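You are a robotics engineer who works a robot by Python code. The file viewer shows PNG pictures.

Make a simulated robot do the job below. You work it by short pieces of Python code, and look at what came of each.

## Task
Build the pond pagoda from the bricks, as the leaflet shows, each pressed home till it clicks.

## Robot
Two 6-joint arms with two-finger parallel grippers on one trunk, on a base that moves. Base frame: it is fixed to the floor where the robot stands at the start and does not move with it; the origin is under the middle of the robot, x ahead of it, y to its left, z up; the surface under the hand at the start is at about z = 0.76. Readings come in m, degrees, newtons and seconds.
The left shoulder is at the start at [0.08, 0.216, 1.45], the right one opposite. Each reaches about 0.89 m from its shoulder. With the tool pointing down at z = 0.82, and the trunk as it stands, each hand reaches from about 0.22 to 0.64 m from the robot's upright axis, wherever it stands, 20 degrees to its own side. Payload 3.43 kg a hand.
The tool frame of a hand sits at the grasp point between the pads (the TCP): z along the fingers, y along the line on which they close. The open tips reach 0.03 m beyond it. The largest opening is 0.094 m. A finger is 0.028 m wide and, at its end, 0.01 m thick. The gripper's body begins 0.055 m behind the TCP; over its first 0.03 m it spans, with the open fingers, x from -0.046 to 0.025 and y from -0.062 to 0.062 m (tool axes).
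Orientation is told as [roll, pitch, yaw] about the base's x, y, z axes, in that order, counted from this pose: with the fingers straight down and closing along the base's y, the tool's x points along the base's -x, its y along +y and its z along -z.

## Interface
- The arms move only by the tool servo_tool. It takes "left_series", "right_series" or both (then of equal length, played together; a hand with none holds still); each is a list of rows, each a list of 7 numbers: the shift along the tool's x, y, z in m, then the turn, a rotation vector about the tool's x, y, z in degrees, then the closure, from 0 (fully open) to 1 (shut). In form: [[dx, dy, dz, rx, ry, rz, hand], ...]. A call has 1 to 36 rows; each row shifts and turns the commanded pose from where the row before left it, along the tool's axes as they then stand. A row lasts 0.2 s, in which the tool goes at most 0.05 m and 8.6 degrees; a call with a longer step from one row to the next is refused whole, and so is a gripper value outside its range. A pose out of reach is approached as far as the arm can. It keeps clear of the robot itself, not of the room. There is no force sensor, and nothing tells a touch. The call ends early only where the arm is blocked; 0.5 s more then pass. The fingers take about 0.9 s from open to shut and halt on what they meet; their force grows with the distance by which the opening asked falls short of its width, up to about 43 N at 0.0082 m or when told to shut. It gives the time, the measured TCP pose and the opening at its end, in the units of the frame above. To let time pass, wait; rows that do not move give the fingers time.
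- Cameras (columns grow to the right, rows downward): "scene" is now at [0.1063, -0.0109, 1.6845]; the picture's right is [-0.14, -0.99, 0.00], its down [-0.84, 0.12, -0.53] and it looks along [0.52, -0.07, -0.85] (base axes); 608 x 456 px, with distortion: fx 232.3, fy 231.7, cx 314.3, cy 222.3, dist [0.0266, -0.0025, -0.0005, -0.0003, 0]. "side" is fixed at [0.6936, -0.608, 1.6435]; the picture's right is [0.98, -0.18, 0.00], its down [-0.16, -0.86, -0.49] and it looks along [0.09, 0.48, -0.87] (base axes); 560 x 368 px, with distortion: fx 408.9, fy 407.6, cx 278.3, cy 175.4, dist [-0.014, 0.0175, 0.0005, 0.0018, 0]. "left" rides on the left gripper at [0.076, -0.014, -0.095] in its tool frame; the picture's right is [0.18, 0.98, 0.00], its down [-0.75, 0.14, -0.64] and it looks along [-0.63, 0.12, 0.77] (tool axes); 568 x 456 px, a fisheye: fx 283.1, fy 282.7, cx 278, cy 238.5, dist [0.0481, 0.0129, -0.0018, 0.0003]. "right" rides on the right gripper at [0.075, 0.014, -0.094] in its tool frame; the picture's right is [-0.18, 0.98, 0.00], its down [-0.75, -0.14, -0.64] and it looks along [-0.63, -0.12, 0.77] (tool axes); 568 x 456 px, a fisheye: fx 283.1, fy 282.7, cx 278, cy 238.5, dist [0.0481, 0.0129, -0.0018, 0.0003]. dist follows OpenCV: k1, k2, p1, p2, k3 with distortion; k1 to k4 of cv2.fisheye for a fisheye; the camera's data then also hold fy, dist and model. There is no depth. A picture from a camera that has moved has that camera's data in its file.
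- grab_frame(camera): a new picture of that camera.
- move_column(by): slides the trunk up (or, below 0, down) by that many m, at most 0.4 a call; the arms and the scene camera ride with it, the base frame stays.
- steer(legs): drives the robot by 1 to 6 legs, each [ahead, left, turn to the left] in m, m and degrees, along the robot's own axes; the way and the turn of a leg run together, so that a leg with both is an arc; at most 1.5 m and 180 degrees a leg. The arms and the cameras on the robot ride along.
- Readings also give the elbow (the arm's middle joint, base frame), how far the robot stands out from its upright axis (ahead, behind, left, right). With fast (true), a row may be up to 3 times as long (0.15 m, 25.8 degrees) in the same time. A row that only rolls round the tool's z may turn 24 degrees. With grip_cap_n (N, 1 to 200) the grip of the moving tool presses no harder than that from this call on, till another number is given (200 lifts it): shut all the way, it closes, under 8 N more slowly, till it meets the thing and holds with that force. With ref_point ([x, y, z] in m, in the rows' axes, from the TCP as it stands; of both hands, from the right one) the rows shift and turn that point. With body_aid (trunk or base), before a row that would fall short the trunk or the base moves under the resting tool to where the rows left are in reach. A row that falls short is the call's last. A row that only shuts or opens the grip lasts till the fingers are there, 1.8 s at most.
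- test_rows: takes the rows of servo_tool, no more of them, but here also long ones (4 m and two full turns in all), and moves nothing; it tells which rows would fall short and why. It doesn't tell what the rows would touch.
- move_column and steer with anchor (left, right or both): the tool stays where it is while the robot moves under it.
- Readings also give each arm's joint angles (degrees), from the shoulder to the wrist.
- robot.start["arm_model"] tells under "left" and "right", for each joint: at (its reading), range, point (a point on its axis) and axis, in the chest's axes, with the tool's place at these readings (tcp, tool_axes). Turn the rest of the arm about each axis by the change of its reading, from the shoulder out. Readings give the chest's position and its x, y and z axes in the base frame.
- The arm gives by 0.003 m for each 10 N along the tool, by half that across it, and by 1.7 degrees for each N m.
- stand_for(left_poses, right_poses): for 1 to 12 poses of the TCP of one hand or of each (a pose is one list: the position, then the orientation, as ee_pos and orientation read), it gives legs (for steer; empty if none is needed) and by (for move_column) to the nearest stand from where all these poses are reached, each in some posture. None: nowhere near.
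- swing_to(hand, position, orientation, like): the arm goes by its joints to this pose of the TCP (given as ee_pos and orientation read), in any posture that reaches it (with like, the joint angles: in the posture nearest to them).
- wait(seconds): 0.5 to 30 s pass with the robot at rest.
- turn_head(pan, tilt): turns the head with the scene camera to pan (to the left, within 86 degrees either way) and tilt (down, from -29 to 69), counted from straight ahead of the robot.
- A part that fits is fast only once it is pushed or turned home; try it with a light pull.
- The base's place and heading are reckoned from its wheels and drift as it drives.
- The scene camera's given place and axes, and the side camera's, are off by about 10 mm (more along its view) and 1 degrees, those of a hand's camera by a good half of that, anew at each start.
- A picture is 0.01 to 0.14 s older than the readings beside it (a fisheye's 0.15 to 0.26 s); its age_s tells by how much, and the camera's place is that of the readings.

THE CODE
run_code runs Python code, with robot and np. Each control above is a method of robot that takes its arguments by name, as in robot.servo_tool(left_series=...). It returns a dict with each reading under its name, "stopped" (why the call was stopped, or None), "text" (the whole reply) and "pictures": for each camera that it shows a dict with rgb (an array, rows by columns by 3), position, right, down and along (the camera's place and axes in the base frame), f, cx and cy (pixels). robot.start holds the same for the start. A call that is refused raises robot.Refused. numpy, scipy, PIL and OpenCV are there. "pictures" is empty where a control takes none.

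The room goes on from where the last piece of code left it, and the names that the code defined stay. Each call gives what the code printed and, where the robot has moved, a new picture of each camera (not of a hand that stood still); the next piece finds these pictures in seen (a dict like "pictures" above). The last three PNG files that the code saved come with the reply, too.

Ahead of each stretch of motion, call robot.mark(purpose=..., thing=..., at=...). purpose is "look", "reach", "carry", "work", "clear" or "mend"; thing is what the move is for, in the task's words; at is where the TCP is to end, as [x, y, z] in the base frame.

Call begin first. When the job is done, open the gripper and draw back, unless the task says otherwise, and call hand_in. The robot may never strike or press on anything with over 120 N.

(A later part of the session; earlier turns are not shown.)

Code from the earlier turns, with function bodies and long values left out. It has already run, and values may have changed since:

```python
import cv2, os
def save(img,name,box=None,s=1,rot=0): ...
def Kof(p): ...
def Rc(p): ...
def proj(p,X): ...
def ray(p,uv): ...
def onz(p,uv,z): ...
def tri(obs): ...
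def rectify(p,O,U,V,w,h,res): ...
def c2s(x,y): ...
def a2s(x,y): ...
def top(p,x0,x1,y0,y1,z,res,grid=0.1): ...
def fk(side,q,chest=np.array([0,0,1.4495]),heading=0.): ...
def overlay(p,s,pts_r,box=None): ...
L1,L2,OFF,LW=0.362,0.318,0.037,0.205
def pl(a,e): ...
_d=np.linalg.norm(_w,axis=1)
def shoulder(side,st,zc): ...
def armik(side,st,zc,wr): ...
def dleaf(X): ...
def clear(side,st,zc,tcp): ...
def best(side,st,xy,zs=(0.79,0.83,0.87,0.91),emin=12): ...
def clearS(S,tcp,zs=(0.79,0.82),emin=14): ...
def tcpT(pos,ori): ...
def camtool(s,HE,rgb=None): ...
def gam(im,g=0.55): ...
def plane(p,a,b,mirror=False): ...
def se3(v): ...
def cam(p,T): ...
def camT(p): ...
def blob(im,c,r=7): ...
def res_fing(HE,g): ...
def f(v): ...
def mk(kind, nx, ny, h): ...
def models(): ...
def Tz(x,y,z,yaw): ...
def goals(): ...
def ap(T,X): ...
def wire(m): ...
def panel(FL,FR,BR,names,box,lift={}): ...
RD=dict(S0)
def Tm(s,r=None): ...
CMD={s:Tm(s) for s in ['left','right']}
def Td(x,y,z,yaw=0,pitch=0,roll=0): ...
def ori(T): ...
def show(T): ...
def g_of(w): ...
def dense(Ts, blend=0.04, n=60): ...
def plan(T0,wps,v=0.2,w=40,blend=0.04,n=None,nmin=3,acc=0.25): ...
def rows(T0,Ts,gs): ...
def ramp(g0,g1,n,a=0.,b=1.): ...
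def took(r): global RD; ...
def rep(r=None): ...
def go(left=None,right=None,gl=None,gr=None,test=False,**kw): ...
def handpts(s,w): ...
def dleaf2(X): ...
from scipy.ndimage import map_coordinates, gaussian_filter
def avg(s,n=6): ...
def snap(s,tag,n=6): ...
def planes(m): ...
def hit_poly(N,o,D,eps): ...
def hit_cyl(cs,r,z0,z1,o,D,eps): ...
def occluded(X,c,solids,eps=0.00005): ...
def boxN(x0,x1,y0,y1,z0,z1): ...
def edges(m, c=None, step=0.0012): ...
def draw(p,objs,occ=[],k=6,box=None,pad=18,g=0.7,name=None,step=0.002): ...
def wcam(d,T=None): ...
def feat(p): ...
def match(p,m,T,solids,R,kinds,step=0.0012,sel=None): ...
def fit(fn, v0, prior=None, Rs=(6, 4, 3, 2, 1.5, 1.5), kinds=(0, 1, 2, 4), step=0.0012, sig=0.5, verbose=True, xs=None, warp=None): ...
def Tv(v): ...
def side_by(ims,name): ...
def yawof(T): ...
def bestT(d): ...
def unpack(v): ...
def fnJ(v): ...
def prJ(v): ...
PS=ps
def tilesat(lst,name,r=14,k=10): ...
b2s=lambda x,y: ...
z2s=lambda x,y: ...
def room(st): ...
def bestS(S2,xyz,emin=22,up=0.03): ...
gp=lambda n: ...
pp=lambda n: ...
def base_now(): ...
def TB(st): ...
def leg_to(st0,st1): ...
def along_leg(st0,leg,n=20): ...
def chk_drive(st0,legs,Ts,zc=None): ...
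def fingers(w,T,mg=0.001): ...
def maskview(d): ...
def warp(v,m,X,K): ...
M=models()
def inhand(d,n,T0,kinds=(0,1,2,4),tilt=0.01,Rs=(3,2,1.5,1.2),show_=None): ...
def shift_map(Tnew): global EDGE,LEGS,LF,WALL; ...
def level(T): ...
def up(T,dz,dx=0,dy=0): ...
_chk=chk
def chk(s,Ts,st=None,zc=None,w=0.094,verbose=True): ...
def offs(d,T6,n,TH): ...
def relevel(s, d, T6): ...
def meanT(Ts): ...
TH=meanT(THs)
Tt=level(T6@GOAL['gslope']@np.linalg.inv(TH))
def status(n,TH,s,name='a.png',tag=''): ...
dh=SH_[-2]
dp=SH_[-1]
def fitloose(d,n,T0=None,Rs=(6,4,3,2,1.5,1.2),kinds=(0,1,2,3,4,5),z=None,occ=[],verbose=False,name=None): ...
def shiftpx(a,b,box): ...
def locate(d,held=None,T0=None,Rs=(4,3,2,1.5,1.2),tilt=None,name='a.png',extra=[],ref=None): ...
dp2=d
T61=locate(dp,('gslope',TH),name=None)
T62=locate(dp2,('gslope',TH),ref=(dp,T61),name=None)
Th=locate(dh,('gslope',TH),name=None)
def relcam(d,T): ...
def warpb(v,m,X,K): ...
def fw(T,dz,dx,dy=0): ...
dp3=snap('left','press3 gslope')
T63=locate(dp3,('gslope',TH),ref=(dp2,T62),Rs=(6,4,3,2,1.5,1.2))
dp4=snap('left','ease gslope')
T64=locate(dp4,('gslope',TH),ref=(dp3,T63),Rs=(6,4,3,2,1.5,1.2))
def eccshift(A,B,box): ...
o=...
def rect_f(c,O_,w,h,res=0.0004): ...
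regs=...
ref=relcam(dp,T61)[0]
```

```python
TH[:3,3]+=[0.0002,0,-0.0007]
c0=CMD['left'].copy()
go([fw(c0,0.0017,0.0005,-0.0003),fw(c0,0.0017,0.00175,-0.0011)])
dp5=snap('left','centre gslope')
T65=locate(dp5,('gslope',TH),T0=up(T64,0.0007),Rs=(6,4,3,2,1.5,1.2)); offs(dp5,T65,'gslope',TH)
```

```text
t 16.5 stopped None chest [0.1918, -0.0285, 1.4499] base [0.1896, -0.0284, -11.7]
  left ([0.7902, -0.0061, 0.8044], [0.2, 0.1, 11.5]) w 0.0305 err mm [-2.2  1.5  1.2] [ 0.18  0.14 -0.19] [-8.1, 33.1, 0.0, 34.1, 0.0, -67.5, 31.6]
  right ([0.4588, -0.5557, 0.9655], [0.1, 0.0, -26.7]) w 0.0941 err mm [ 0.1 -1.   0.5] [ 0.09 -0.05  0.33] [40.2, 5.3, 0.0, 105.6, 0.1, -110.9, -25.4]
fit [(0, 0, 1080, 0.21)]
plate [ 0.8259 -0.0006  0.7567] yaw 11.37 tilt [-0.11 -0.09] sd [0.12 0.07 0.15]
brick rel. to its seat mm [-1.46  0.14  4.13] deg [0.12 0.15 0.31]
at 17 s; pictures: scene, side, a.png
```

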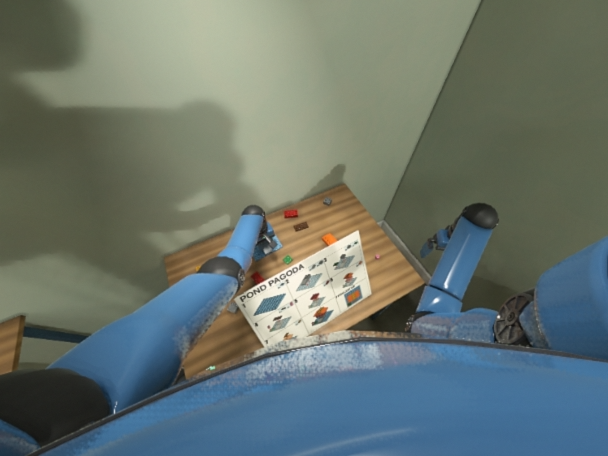

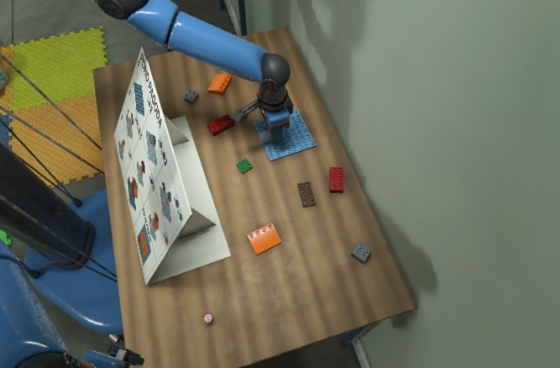

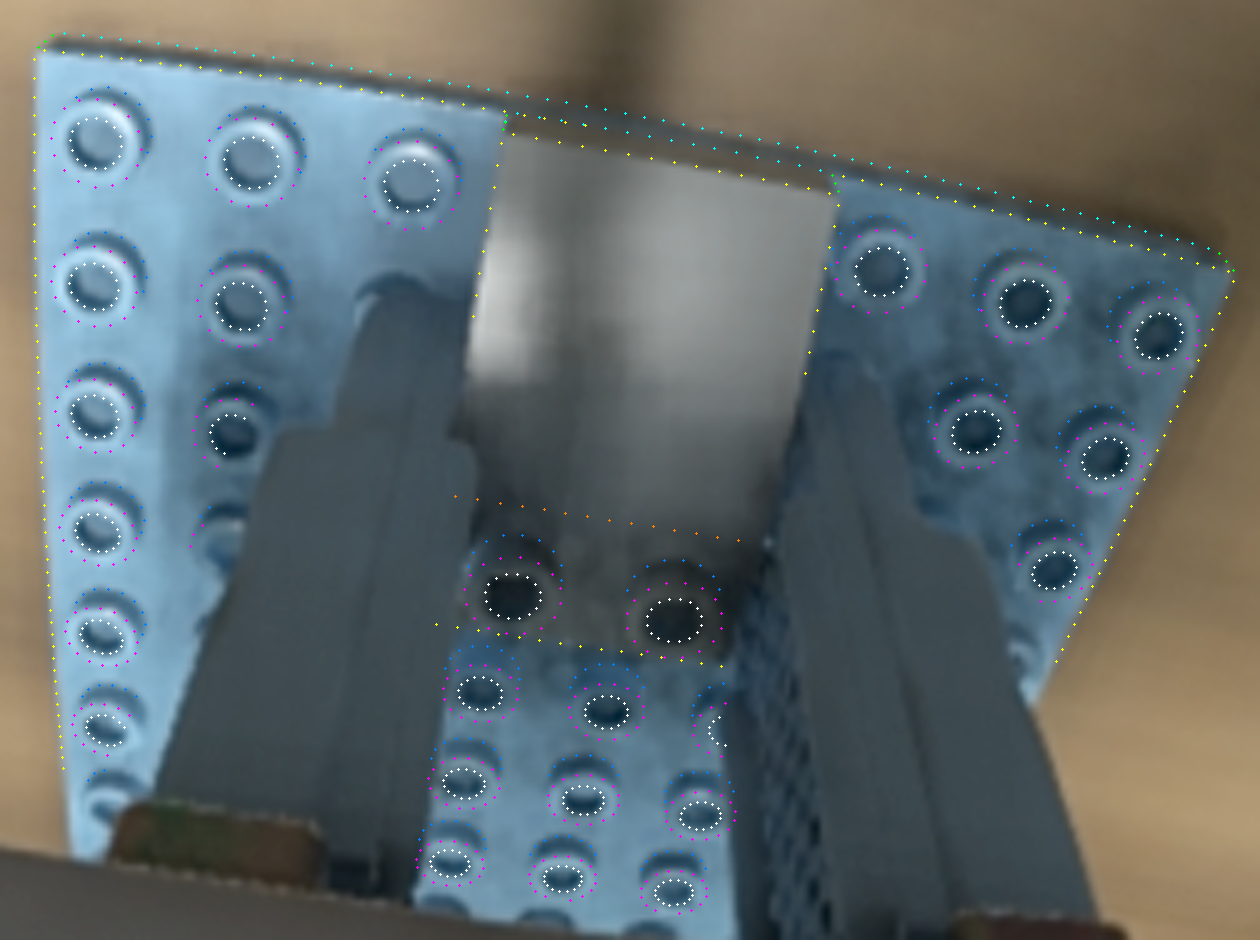

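```python
def rect_f(c,O_,w,h,res=0.0004):
    us=(np.arange(int(w/res))+.5)*res; vs=(np.arange(int(h/res))+.5)*res; uu,vv=np.meshgrid(us,vs)
    X=np.array(O_)+uu[...,None]*np.array([1.,0,0])+vv[...,None]*np.array([0,1.,0]); m=proj(c,X.reshape(-1,3)).reshape(uu.shape+(2,)).astype(np.float32)
    im=np.maximum(cv2.remap(c['img'],m[...,0],m[...,1],cv2.INTER_CUBIC),0); g=np.log(im+10); g=g[...,1]*0.6+ (g[...,0]-g[...,1]); return (g-gaussian_filter(g,12)).astype(np.float32)
def plate_shift(x,T):
    c=relcam(x,T)[0]; out={}
    for n,(o_,w,h) in regs.items():
        try:
            cc,Wm=cv2.findTransformECC(rect_f(ref,o_,w,h),rect_f(c,o_,w,h),np.array([[1,0,-7],[0,1,3]],np.float32),cv2.MOTION_TRANSLATION,(3,200,1e-6),None,5); out[n]=([round(float(a),2) for a in -Wm[:,2]*0.4],round(cc,2))
        except Exception as e: out[n]=None
    print('plate shift',out)
plate_shift(dp5,T65)
c0=CMD['left'].copy()
go([fw(c0,0.0,0.00145,-0.00014)])
dp6=snap('left','centre2 gslope')
T66=locate(dp6,('gslope',TH),T0=T65,Rs=(4,3,2,1.5,1.2)); offs(dp6,T66,'gslope',TH); plate_shift(dp6,T66)
```

```text
plate shift {'redA': ([2.55, -0.72], 0.95), 'green': ([0.55, -0.63], 0.82), 'brown': ([2.04, -0.99], 0.97), 'redB': ([1.96, -1.19], 0.94)}
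t 17.4 stopped None chest [0.1919, -0.0286, 1.4499] base [0.1896, -0.0284, -11.7]
  left ([0.7919, -0.0072, 0.8048], [0.2, 0.1, 11.5]) w 0.0305 err mm [-1.9  0.2  1.6] [ 0.18  0.14 -0.19] [-8.0, 33.4, 0.0, 33.6, 0.0, -67.3, 31.5]
  right ([0.4588, -0.5558, 0.9653], [0.1, 0.0, -26.7]) w 0.0941 err mm [ 0.1 -1.1  0.3] [ 0.09 -0.05  0.33] [40.2, 5.3, 0.0, 105.5, 0.1, -110.8, -25.4]
fit [(0, 0, 1122, 0.21)]
plate [ 0.8245 -0.0004  0.757 ] yaw 11.37 tilt [-0.09 -0.12] sd [0.11 0.07 0.15]
brick rel. to its seat mm [ 1.37 -0.44  3.87] deg [0.1  0.18 0.31]
plate shift {'redA': ([2.59, -0.87], 0.91), 'green': ([-2.96, 15.73], 0.61), 'brown': ([1.88, -1.26], 0.96), 'redB': ([2.0, -1.18], 0.94)}
at 17 s; pictures: scene, side, a.png
```

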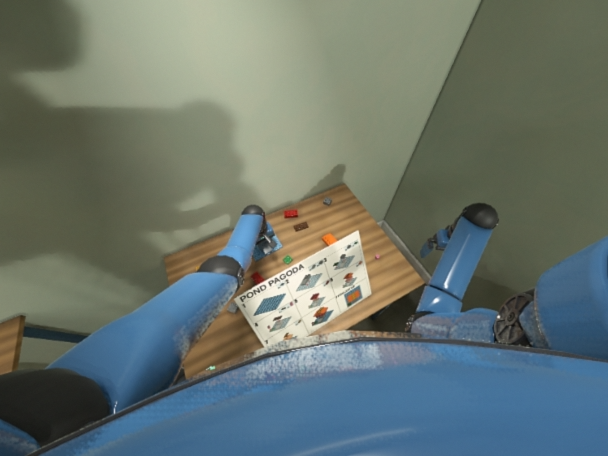

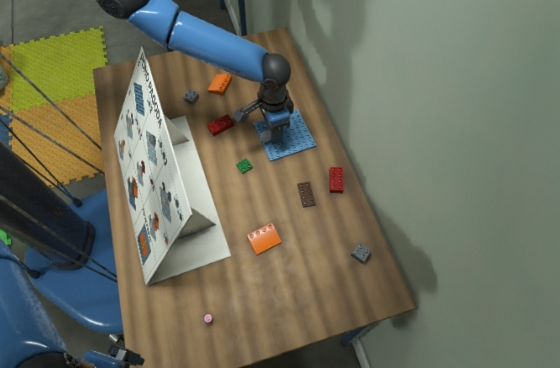

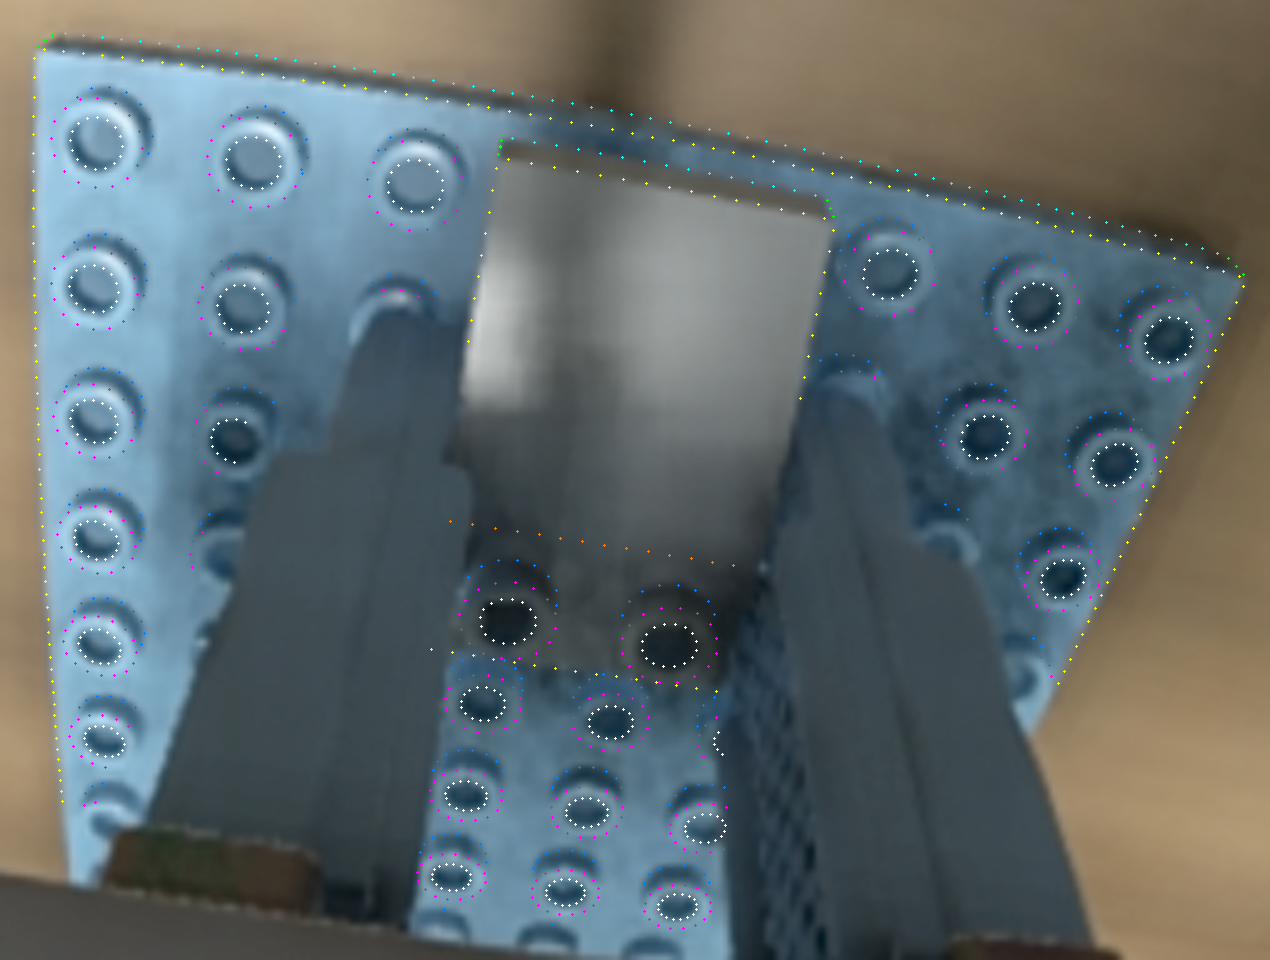

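```python
took(robot.wait(seconds=0.5)); rep()
dp7=snap('left','centre3 gslope')
T67=locate(dp7,('gslope',TH),T0=T66,Rs=(4,3,2,1.5,1.2),name=None); offs(dp7,T67,'gslope',TH); plate_shift(dp7,T67)
TH7=inhand(dp7,'gslope',TH,tilt=0.003)
```

```text
t 17.9 stopped None chest [0.1918, -0.0285, 1.4499] base [0.1896, -0.0284, -11.7]
  left ([0.7918, -0.0071, 0.8044], [0.2, 0.2, 11.5]) w 0.0305 err mm [-2.   0.3  1.2] [ 0.16  0.24 -0.19] [-8.0, 33.5, 0.0, 33.3, 0.0, -67.1, 31.5]
  right ([0.4588, -0.5557, 0.9654], [0.1, 0.0, -26.7]) w 0.0941 err mm [ 0.1 -1.   0.4] [ 0.09 -0.05  0.33] [40.2, 5.3, 0.0, 105.5, 0.1, -110.8, -25.4]
fit [(0, 0, 1131, 0.22)]
plate [ 0.8248 -0.0006  0.7564] yaw 11.37 tilt [-0.08 -0.06] sd [0.11 0.07 0.15]
brick rel. to its seat mm [ 1.04 -0.2   4.42] deg [0.09 0.12 0.31]
plate shift {'redA': ([2.6, -0.84], 0.92), 'green': ([-2.27, 8.05], 0.46), 'brown': ([2.01, -1.09], 0.97), 'redB': ([1.99, -1.21], 0.94)}
fit [(0, 0, 149, 0.16)]
in hand gslope [ 7.26  0.31 35.85] rot [ 0.01  0.06 -0.35] sd [0.23 0.17 0.46]
at 18 s; pictures: scene, side
```

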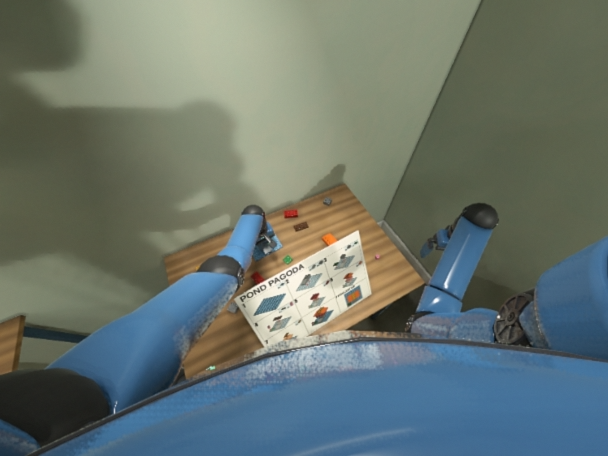

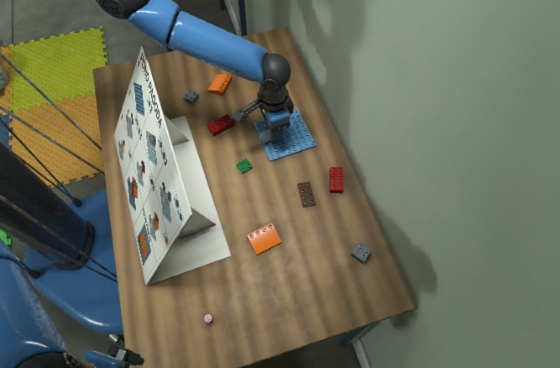

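```python
c0=CMD['left'].copy(); c1=fw(c0,-0.0002,-0.00104,0.0002)
go([c1,c1,c1,c1])
dp8=snap('left','centre4 gslope')
T68=locate(dp8,('gslope',TH),T0=T67,Rs=(4,3,2,1.5,1.2),name=None); offs(dp8,T68,'gslope',TH)
```

```text
t 18.7 stopped None chest [0.1918, -0.0285, 1.4499] base [0.1896, -0.0284, -11.7]
  left ([0.7911, -0.007, 0.8039], [0.2, 0.1, 11.5]) w 0.0305 err mm [-1.7  0.4  0.9] [ 0.18  0.14 -0.19] [-8.1, 33.3, 0.0, 33.6, 0.0, -67.2, 31.6]
  right ([0.4587, -0.5557, 0.9653], [0.1, 0.0, -26.7]) w 0.0941 err mm [-0.  -1.   0.3] [ 0.09 -0.05  0.33] [40.2, 5.3, 0.0, 105.5, 0.1, -110.8, -25.4]
fit [(0, 0, 1094, 0.22)]
plate [0.8246 0.0003 0.7566] yaw 11.35 tilt [-0.07 -0.05] sd [0.12 0.07 0.15]
brick rel. to its seat mm [ 0.07 -0.92  3.99] deg [0.09 0.11 0.33]
at 19 s; pictures: scene, side
```

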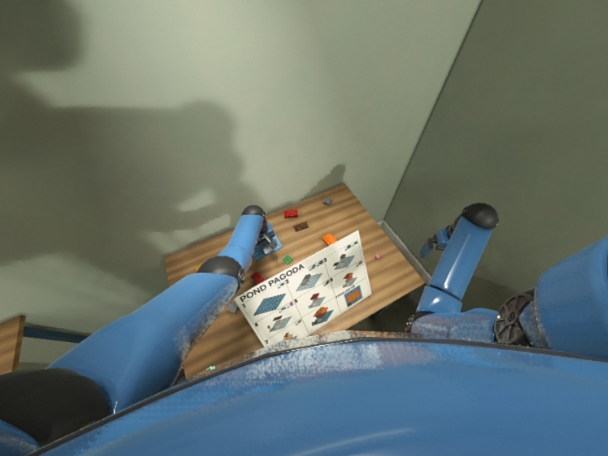

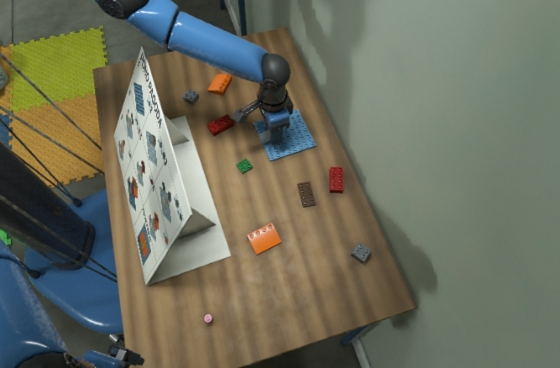

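```python
c0=CMD['left'].copy(); c1=fw(c0,0,0.0001,0.0007); c2=up(c1,-0.0008); c3=up(c1,-0.0016)
go([c1,c1,c2,c3,c3,c3])
dp9=snap('left','touch gslope')
T69=locate(dp9,('gslope',TH),T0=up(T68,-0.0008),Rs=(4,3,2,1.5,1.2)); offs(dp9,T69,'gslope',TH); plate_shift(dp9,T69)
```

```text
t 20.0 stopped None chest [0.1917, -0.0285, 1.4499] base [0.1896, -0.0284, -11.7]
  left ([0.7903, -0.0063, 0.8027], [0.2, 0.2, 11.5]) w 0.0305 err mm [-2.4  0.4  1.3] [ 0.16  0.24 -0.19] [-8.0, 33.4, 0.0, 33.3, 0.0, -67.0, 31.5]
  right ([0.4587, -0.5557, 0.9653], [0.1, 0.0, -26.7]) w 0.0941 err mm [-0.  -1.   0.3] [ 0.09 -0.05  0.33] [40.2, 5.3, 0.0, 105.5, 0.1, -110.8, -25.4]
fit [(0, 0, 1103, 0.22)]
plate [0.8243 0.0001 0.756 ] yaw 11.73 tilt [-0.08 -0.05] sd [0.11 0.07 0.15]
brick rel. to its seat mm [0.47 0.12 2.95] deg [ 0.09  0.11 -0.05]
plate shift {'redA': ([1.66, -1.28], 0.93), 'green': ([-1.17, -1.39], 0.77), 'brown': ([2.5, -1.32], 0.89), 'redB': ([2.62, -0.35], 0.93)}
at 20 s; pictures: scene, side, a.png
```

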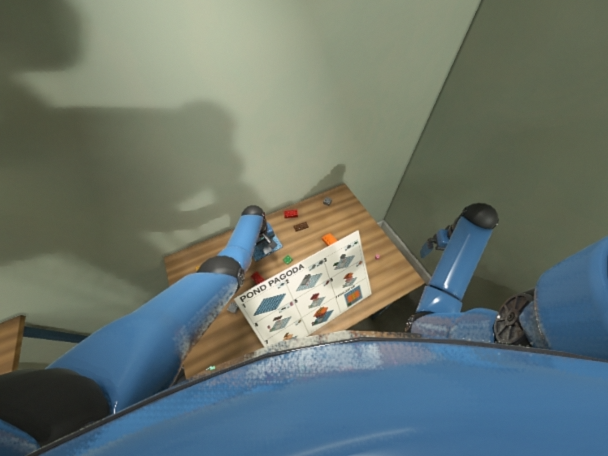

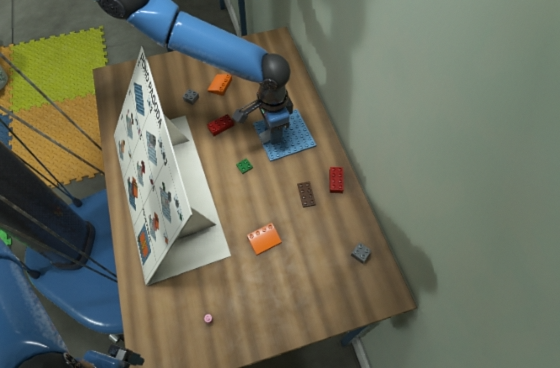

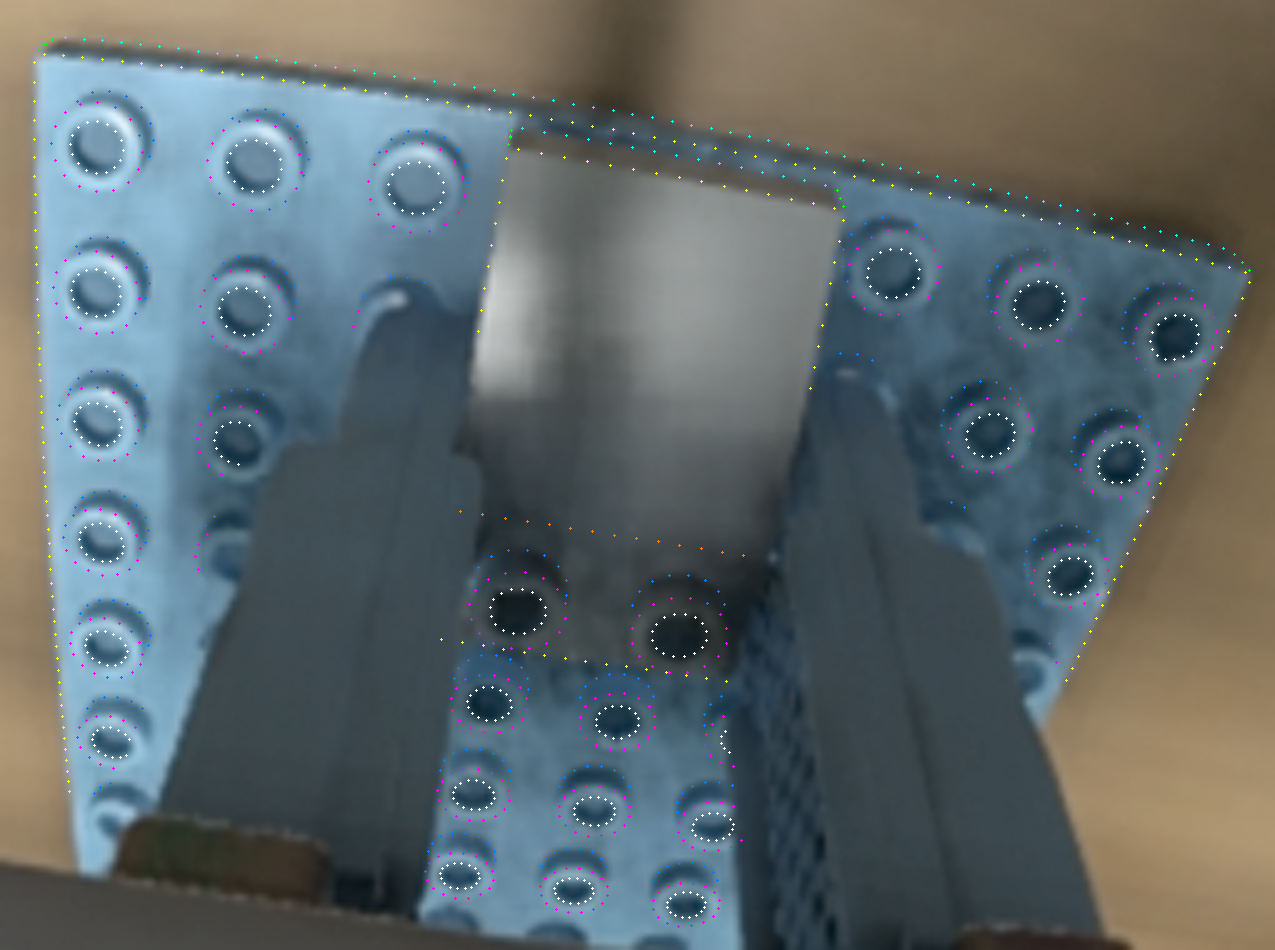

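```python
robot.mark(purpose='work',thing='grey slope brick',at=up(CMD['left'],-0.0025)[:3,3].round(4).tolist())
c0=CMD['left'].copy()
go([up(c0,-0.0015),up(c0,-0.0035),up(c0,-0.0055),up(c0,-0.0065),up(c0,-0.0065),up(c0,-0.0065)])
dp10=snap('left','press gslope')
T610=locate(dp10,('gslope',TH),T0=up(T69,-0.0045),Rs=(7,5,4,3,2,1.5,1.2)); offs(dp10,T610,'gslope',TH); print(shiftpx(dp9,dp10,(257,212,304,233)),RD['chest axes'])
```

```text
t 21.3 stopped None chest [0.1892, -0.0269, 1.4494] base [0.1896, -0.0284, -11.7]
  left ([0.7912, -0.0069, 0.8006], [0.2, 0.2, 11.5]) w 0.0305 err mm [-1.5 -0.2  5.7] [ 0.16  0.24 -0.19] [-8.0, 35.0, 0.0, 29.9, 0.0, -65.4, 31.4]
  right ([0.4561, -0.5541, 0.9652], [0.2, -0.1, -26.7]) w 0.0941 err mm [-2.6  0.6  0.2] [ 0.13 -0.18  0.33] [40.2, 5.3, 0.0, 105.5, 0.1, -110.8, -25.4]
fit [(0, 0, 1094, 0.21)]
plate [0.8243 0.0001 0.7505] yaw 11.73 tilt [-0.12 -0.16] sd [0.11 0.07 0.15]
brick rel. to its seat mm [0.47 0.08 2.05] deg [ 0.13  0.22 -0.05]
(array([-0.05,  0.  ], dtype=float32), 0.995) [[0.9781, -0.2083, 0.0017], [0.2083, 0.9781, 0.0002], [-0.0017, 0.0001, 1.0]]
at 21 s; pictures: scene, side, a.png
```

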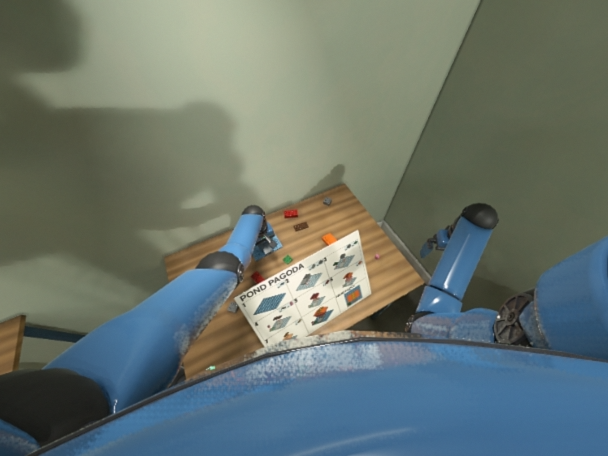

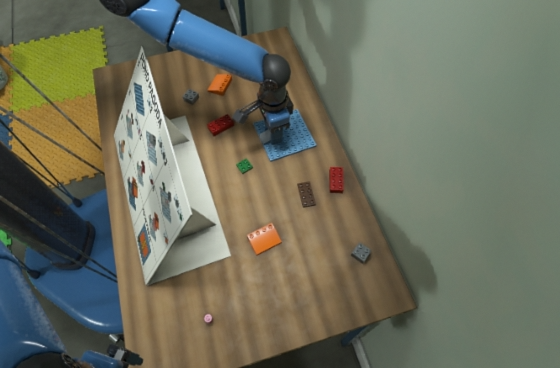

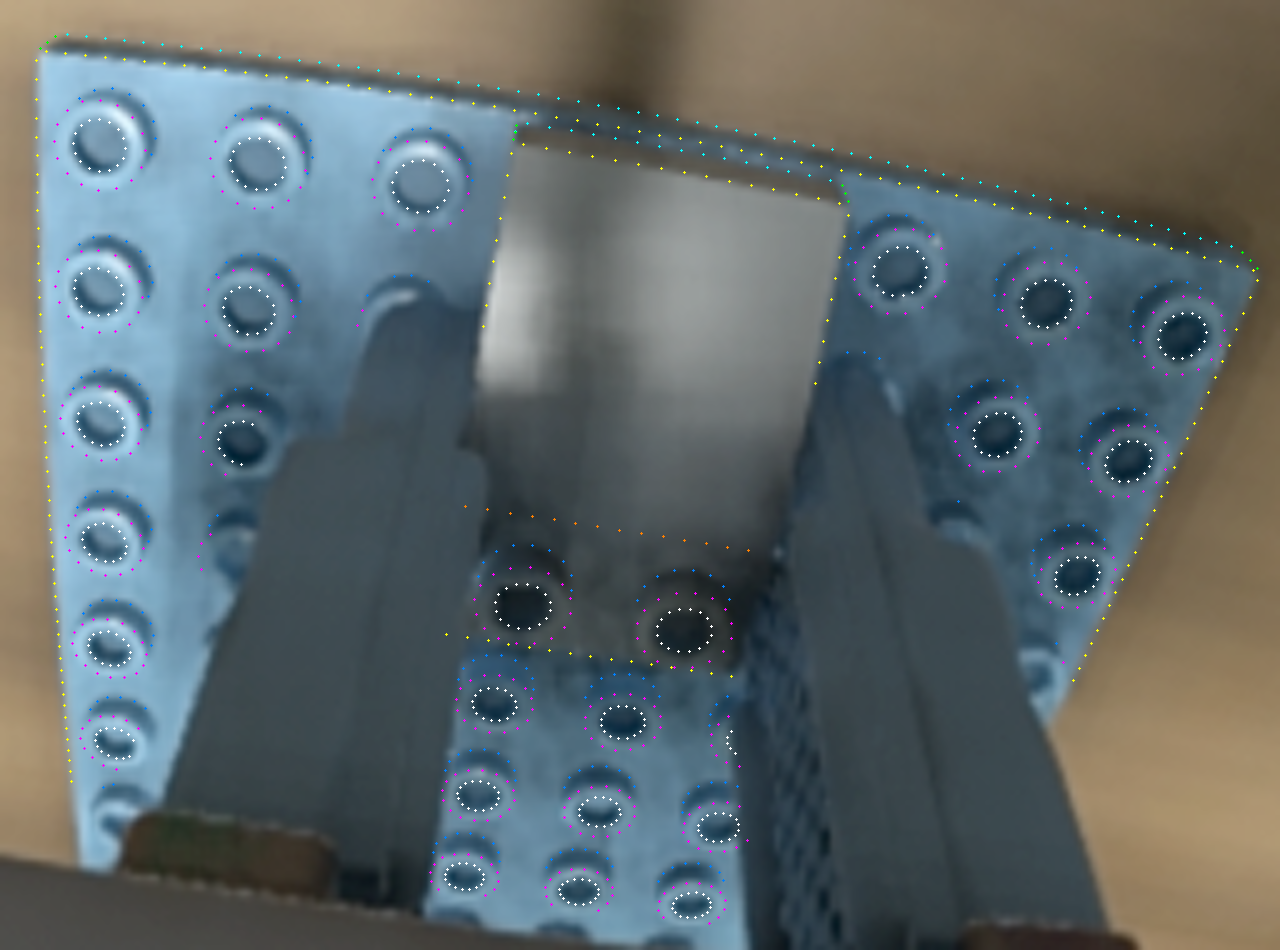

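```python
c0=CMD['left'].copy()
go([up(c0,-0.002),up(c0,-0.0045),up(c0,-0.0065),up(c0,-0.0065),up(c0,-0.0065)])
dp11=snap('left','press gslope')
T611=locate(dp11,('gslope',TH),T0=up(T610,-0.0045),Rs=(7,5,4,3,2,1.5,1.2)); offs(dp11,T611,'gslope',TH); print(shiftpx(dp9,dp11,(257,212,304,233)),RD['chest axes'])
```

```text
t 22.4 stopped None chest [0.1875, -0.0275, 1.4495] base [0.1896, -0.0284, -11.7]
  left ([0.7931, -0.0079, 0.8009], [-0.0, -0.1, 11.4]) w 0.0305 err mm [ 0.4 -1.2 12.5] [ 0.02 -0.1  -0.29] [-8.0, 37.0, 0.0, 25.5, 0.1, -62.8, 31.4]
  right ([0.4544, -0.5549, 0.9662], [0.2, -0.2, -26.8]) w 0.0941 err mm [-4.3 -0.2  1.2] [ 0.09 -0.27  0.24] [40.2, 5.3, 0.0, 105.5, 0.1, -110.7, -25.4]
fit [(0, 0, 1097, 0.22)]
plate [0.8243 0.0002 0.7447] yaw 11.74 tilt [0.11 0.12] sd [0.11 0.07 0.15]
brick rel. to its seat mm [0.47 0.06 1.13] deg [-0.1  -0.06 -0.06]
(array([-0.09, -0.03], dtype=float32), 0.992) [[0.9781, -0.2083, 0.0034], [0.2083, 0.9781, 0.0005], [-0.0034, 0.0002, 1.0]]
at 22 s; pictures: scene, side, a.png
```

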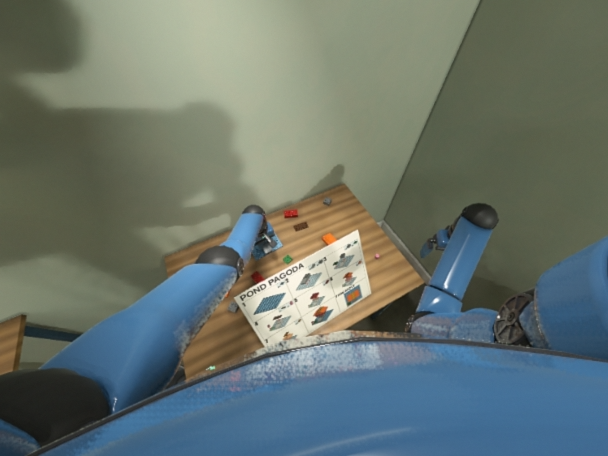

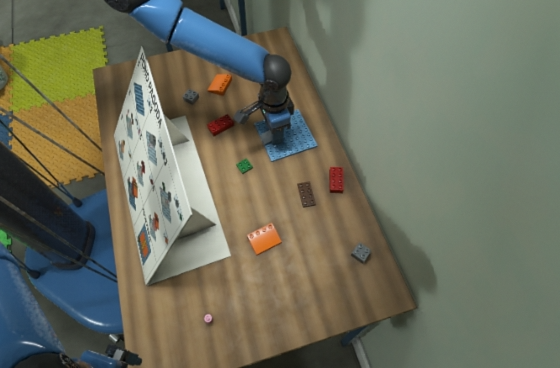

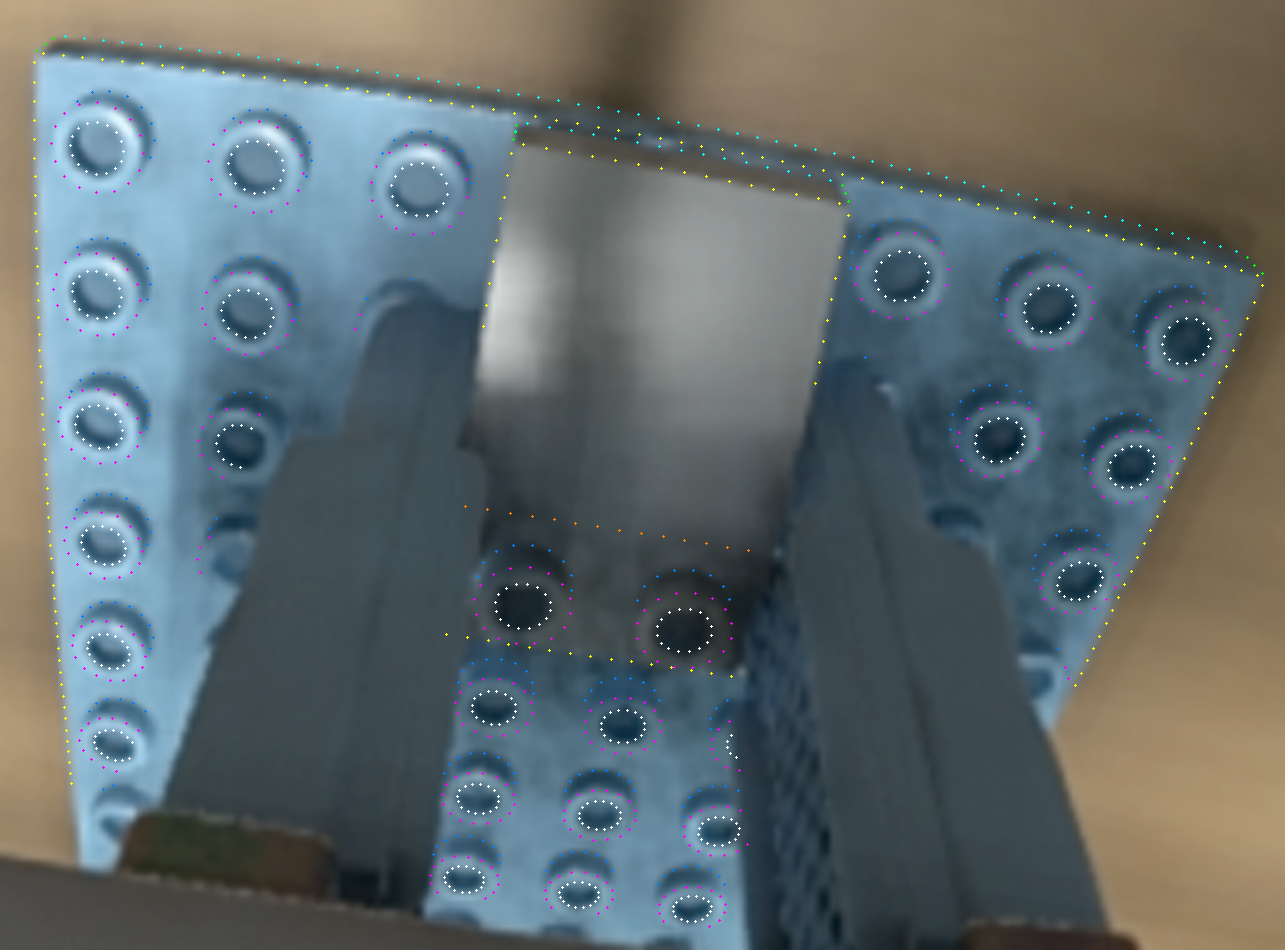

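```python
c0=CMD['left'].copy()
chk('left',[c0,up(c0,-0.003)]); print(_d.max(), np.linalg.norm(ap(c0,[0,0,-LW])[0]-shoulder('left',base_now(),1.4495)))
go([up(c0,-0.002),up(c0,-0.004),up(c0,-0.006),up(c0,-0.008),up(c0,-0.010),up(c0,-0.014),up(c0,-0.02)],test=True)
```

```text
left clear mm arm -1000 hand -1000 wall -1000 | elbow -0.7..-0.7 wristpitch max 0 yaw 0..0
0.6840311458595283 0.6861503275071515
left hand would fall short: row 5, 7 (row 5: the arm is stretched; short by 0.004 m and 0.0 degrees; the last pose is in reach with the trunk moved by -0.1 m; with body_aid the robot looks for a place from which the rows are in reach)
at 22 s; pictures: scene, side
```

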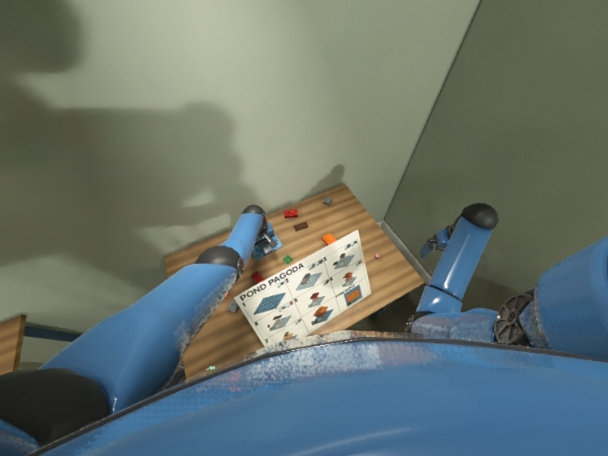

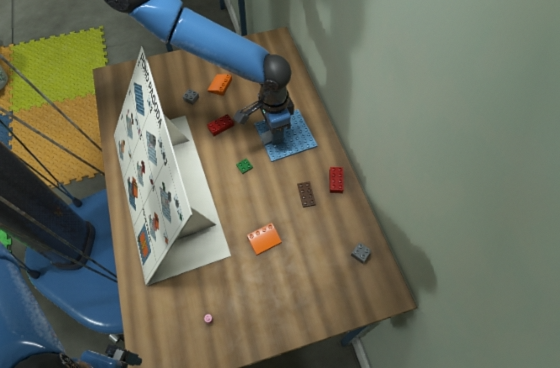

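```python
BST=np.array([0.1925,-0.0275,-12.03])
def chk(s,Ts,st=None,zc=None,w=0.094,verbose=True): return _chk(s,Ts,BST if st is None else st,zc,w,verbose)
Ts=Td(0.7925,-0.007,0.799,11.7); Tc=Td(0.8243,0,0.799,11.7); Ta_=Td(*PS['gA'][:2,3],0.792,-40)
for zc in [1.45,1.435,1.42,1.41,1.40]:
    print(zc)
    for nm,T in [('slope',Ts),('centre',Tc),('gA',Ta_)]:
        o=chk('left',[up(T,dz) for dz in (-0.02,0,0.02,0.04,0.06)],zc=zc,w=0.05,verbose=False); print('  ',nm,(o[:,0]*1000).round(),o[:,3].round())
    o=chk('left',plan(up(Ts,0.03),[up(Ta_,0.06)]),zc=zc,w=0.05,verbose=False); print('   path',(o[:,0]*1000).round())
```

```text
1.45
   slope [-1000.    56.    44.    40.    38.] [-1. 30. 41. 49. 55.]
   centre [-1000. -1000. -1000.    78.    67.] [-1. -1. -1. 34. 43.]
   gA [29. 28. 26. 29. 34.] [ 86.  91.  95.  99. 103.]
   path [36. 21.  5. -6. -7. -1. 11. 23. 31. 34.]
1.435
   slope [49. 32. 26. 24. 23.] [26. 39. 47. 53. 59.]
   centre [-1000. -1000.    68.    55.    48.] [-1. -1. 31. 41. 48.]
   gA [30. 28. 27. 28. 33.] [ 90.  94.  98. 102. 106.]
   path [ 19.   7.  -6. -15. -14.  -5.   8.  21.  30.  33.]
1.42
   slope [21. 13.  9.  8.  9.] [36. 45. 52. 58. 63.]
   centre [-1000.    60.    43.    35.    31.] [-1. 28. 39. 46. 52.]
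   gA [30. 28. 27. 27. 32.] [ 93.  97. 101. 105. 109.]
   path [  4.  -6. -18. -24. -19.  -8.   6.  20.  29.  32.]
1.41
   slope [ 7.  1. -1. -2. -0.] [41. 49. 55. 60. 65.]
   centre [-1000.    40.    29.    23.    20.] [-1. 34. 43. 50. 55.]
   gA [30. 29. 27. 27. 31.] [ 95.  99. 103. 107. 111.]
   path [ -5. -15. -26. -29. -21. -10.   5.  19.  28.  31.]
1.4
   slope [ -6. -10. -12. -11.  -9.] [45. 52. 58. 63. 67.]
   centre [42. 24. 15. 11.  9.] [28. 39. 46. 52. 57.]
   gA [31. 29. 27. 27. 31.] [ 97. 101. 105. 109. 112.]
   path [-15. -24. -33. -32. -23. -11.   4.  18.  27.  31.]
at 22 s; pictures: none, as the robot has not moved
```

```python
def column(by,anchor=None):
    z0=RD['chest position'][2]
    r=took(robot.move_column(by=by,anchor=anchor) if anchor else robot.move_column(by=by))
    for s in CMD:
        if anchor not in (s,'both'): CMD[s]=up(CMD[s],by)
    rep(); print(RD['chest axes'])
column(-0.015,'left')
dp12=snap('left','press gslope')
T612=locate(dp12,('gslope',TH),ref=(dp11,T611),Rs=(5,4,3,2,1.5,1.2)); offs(dp12,T612,'gslope',TH); print(shiftpx(dp9,dp12,(257,212,304,233)))
o=fk('left',dp12['q'],np.array([BST[0],BST[1],1.4345]),BST[2]); print('arm-only error mm',((o['tcp']-dp12['cmd'][:3,3])*1000).round(1))
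```

```text
t 23.5 stopped None chest [0.1891, -0.0265, 1.4358] base [0.1896, -0.0284, -11.7]
  left ([0.793, -0.0079, 0.8009], [-0.0, -0.2, 11.4]) w 0.0305 err mm [ 0.3 -1.2 12.5] [ 0.04 -0.2  -0.29] [-8.0, 32.6, 0.0, 37.0, 0.0, -69.7, 31.4]
  right ([0.4565, -0.5546, 0.9504], [0.2, -0.2, -26.8]) w 0.0941 err mm [-2.2  0.1  0.4] [ 0.09 -0.27  0.24] [40.2, 5.3, 0.0, 105.5, 0.1, -110.8, -25.4]
[[0.978, -0.2085, 0.0025], [0.2085, 0.978, 0.0005], [-0.0025, 0.0001, 1.0]]
fit [(0, 0, 1098, 0.21)]
plate [0.8243 0.0002 0.7447] yaw 11.76 tilt [0.15 0.23] sd [0.11 0.07 0.15]
brick rel. to its seat mm [0.45 0.1  1.11] deg [-0.14 -0.17 -0.08]
(array([-0.1 , -0.04], dtype=float32), 0.986)
arm-only error mm [ 2.7 -1.5 10.6]
at 24 s; pictures: scene, right, side, a.png
```

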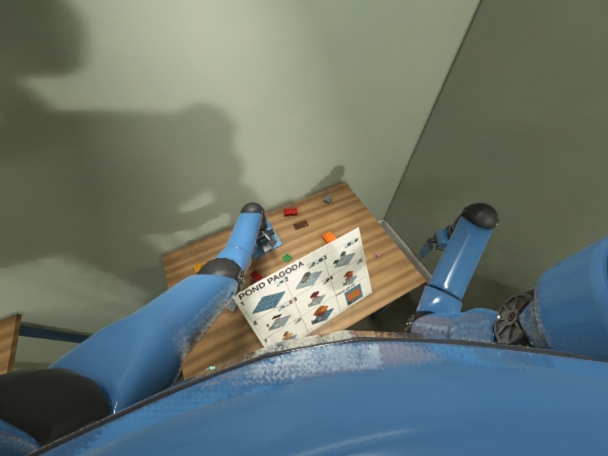

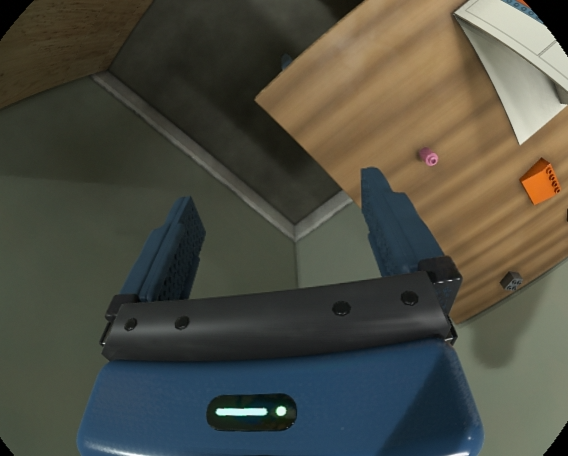

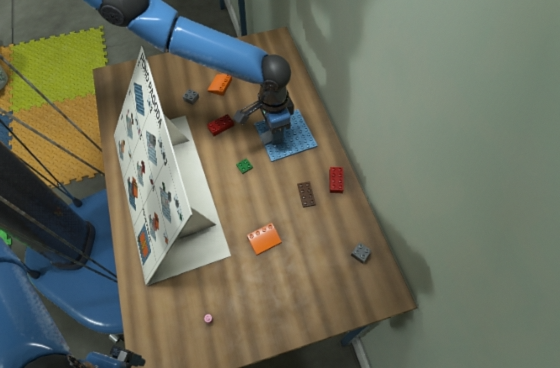

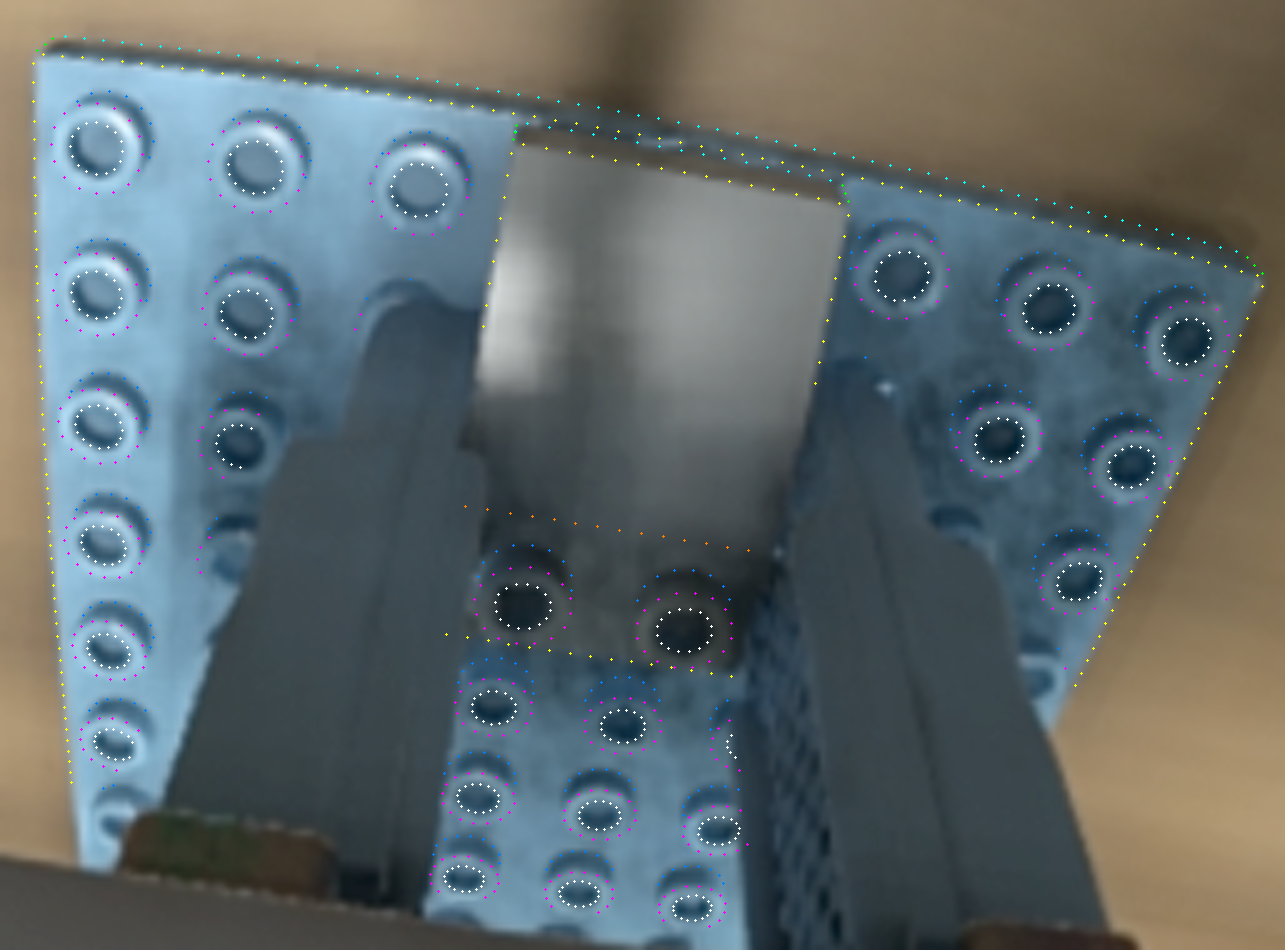

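```python
c0=CMD['left'].copy()
go([up(c0,-0.003),up(c0,-0.006),up(c0,-0.009),up(c0,-0.009),up(c0,-0.009)])
dp13=snap('left','press gslope')
T613=locate(dp13,('gslope',TH),ref=(dp12,up(T612,0.001)),Rs=(7,5,4,3,2,1.5,1.2)); offs(dp13,T613,'gslope',TH); print(shiftpx(dp9,dp13,(257,212,304,233)),RD['chest axes'])
```

```text
t 24.6 stopped None chest [0.1831, -0.0267, 1.4341] base [0.1894, -0.0284, -11.7]
  left ([0.7931, -0.0079, 0.8009], [-0.0, -0.1, 11.4]) w 0.0305 err mm [ 0.4 -1.2 21.5] [ 0.02 -0.1  -0.29] [-7.9, 34.3, 0.0, 33.5, 0.1, -68.1, 31.3]
  right ([0.4528, -0.5555, 0.951], [0.3, -0.3, -26.8]) w 0.0941 err mm [-5.9 -0.8  1. ] [ 0.13 -0.4   0.24] [40.2, 5.2, 0.0, 105.4, 0.2, -110.7, -25.4]
fit [(0, 0, 1098, 0.21)]
plate [0.8243 0.0002 0.7357] yaw 11.76 tilt [0.13 0.2 ] sd [0.11 0.07 0.15]
brick rel. to its seat mm [0.45 0.09 1.07] deg [-0.12 -0.15 -0.08]
(array([-0.08, -0.01], dtype=float32), 0.986) [[0.9781, -0.2082, 0.006], [0.2082, 0.9781, 0.001], [-0.0061, 0.0003, 1.0]]
at 25 s; pictures: scene, right, side, a.png
```

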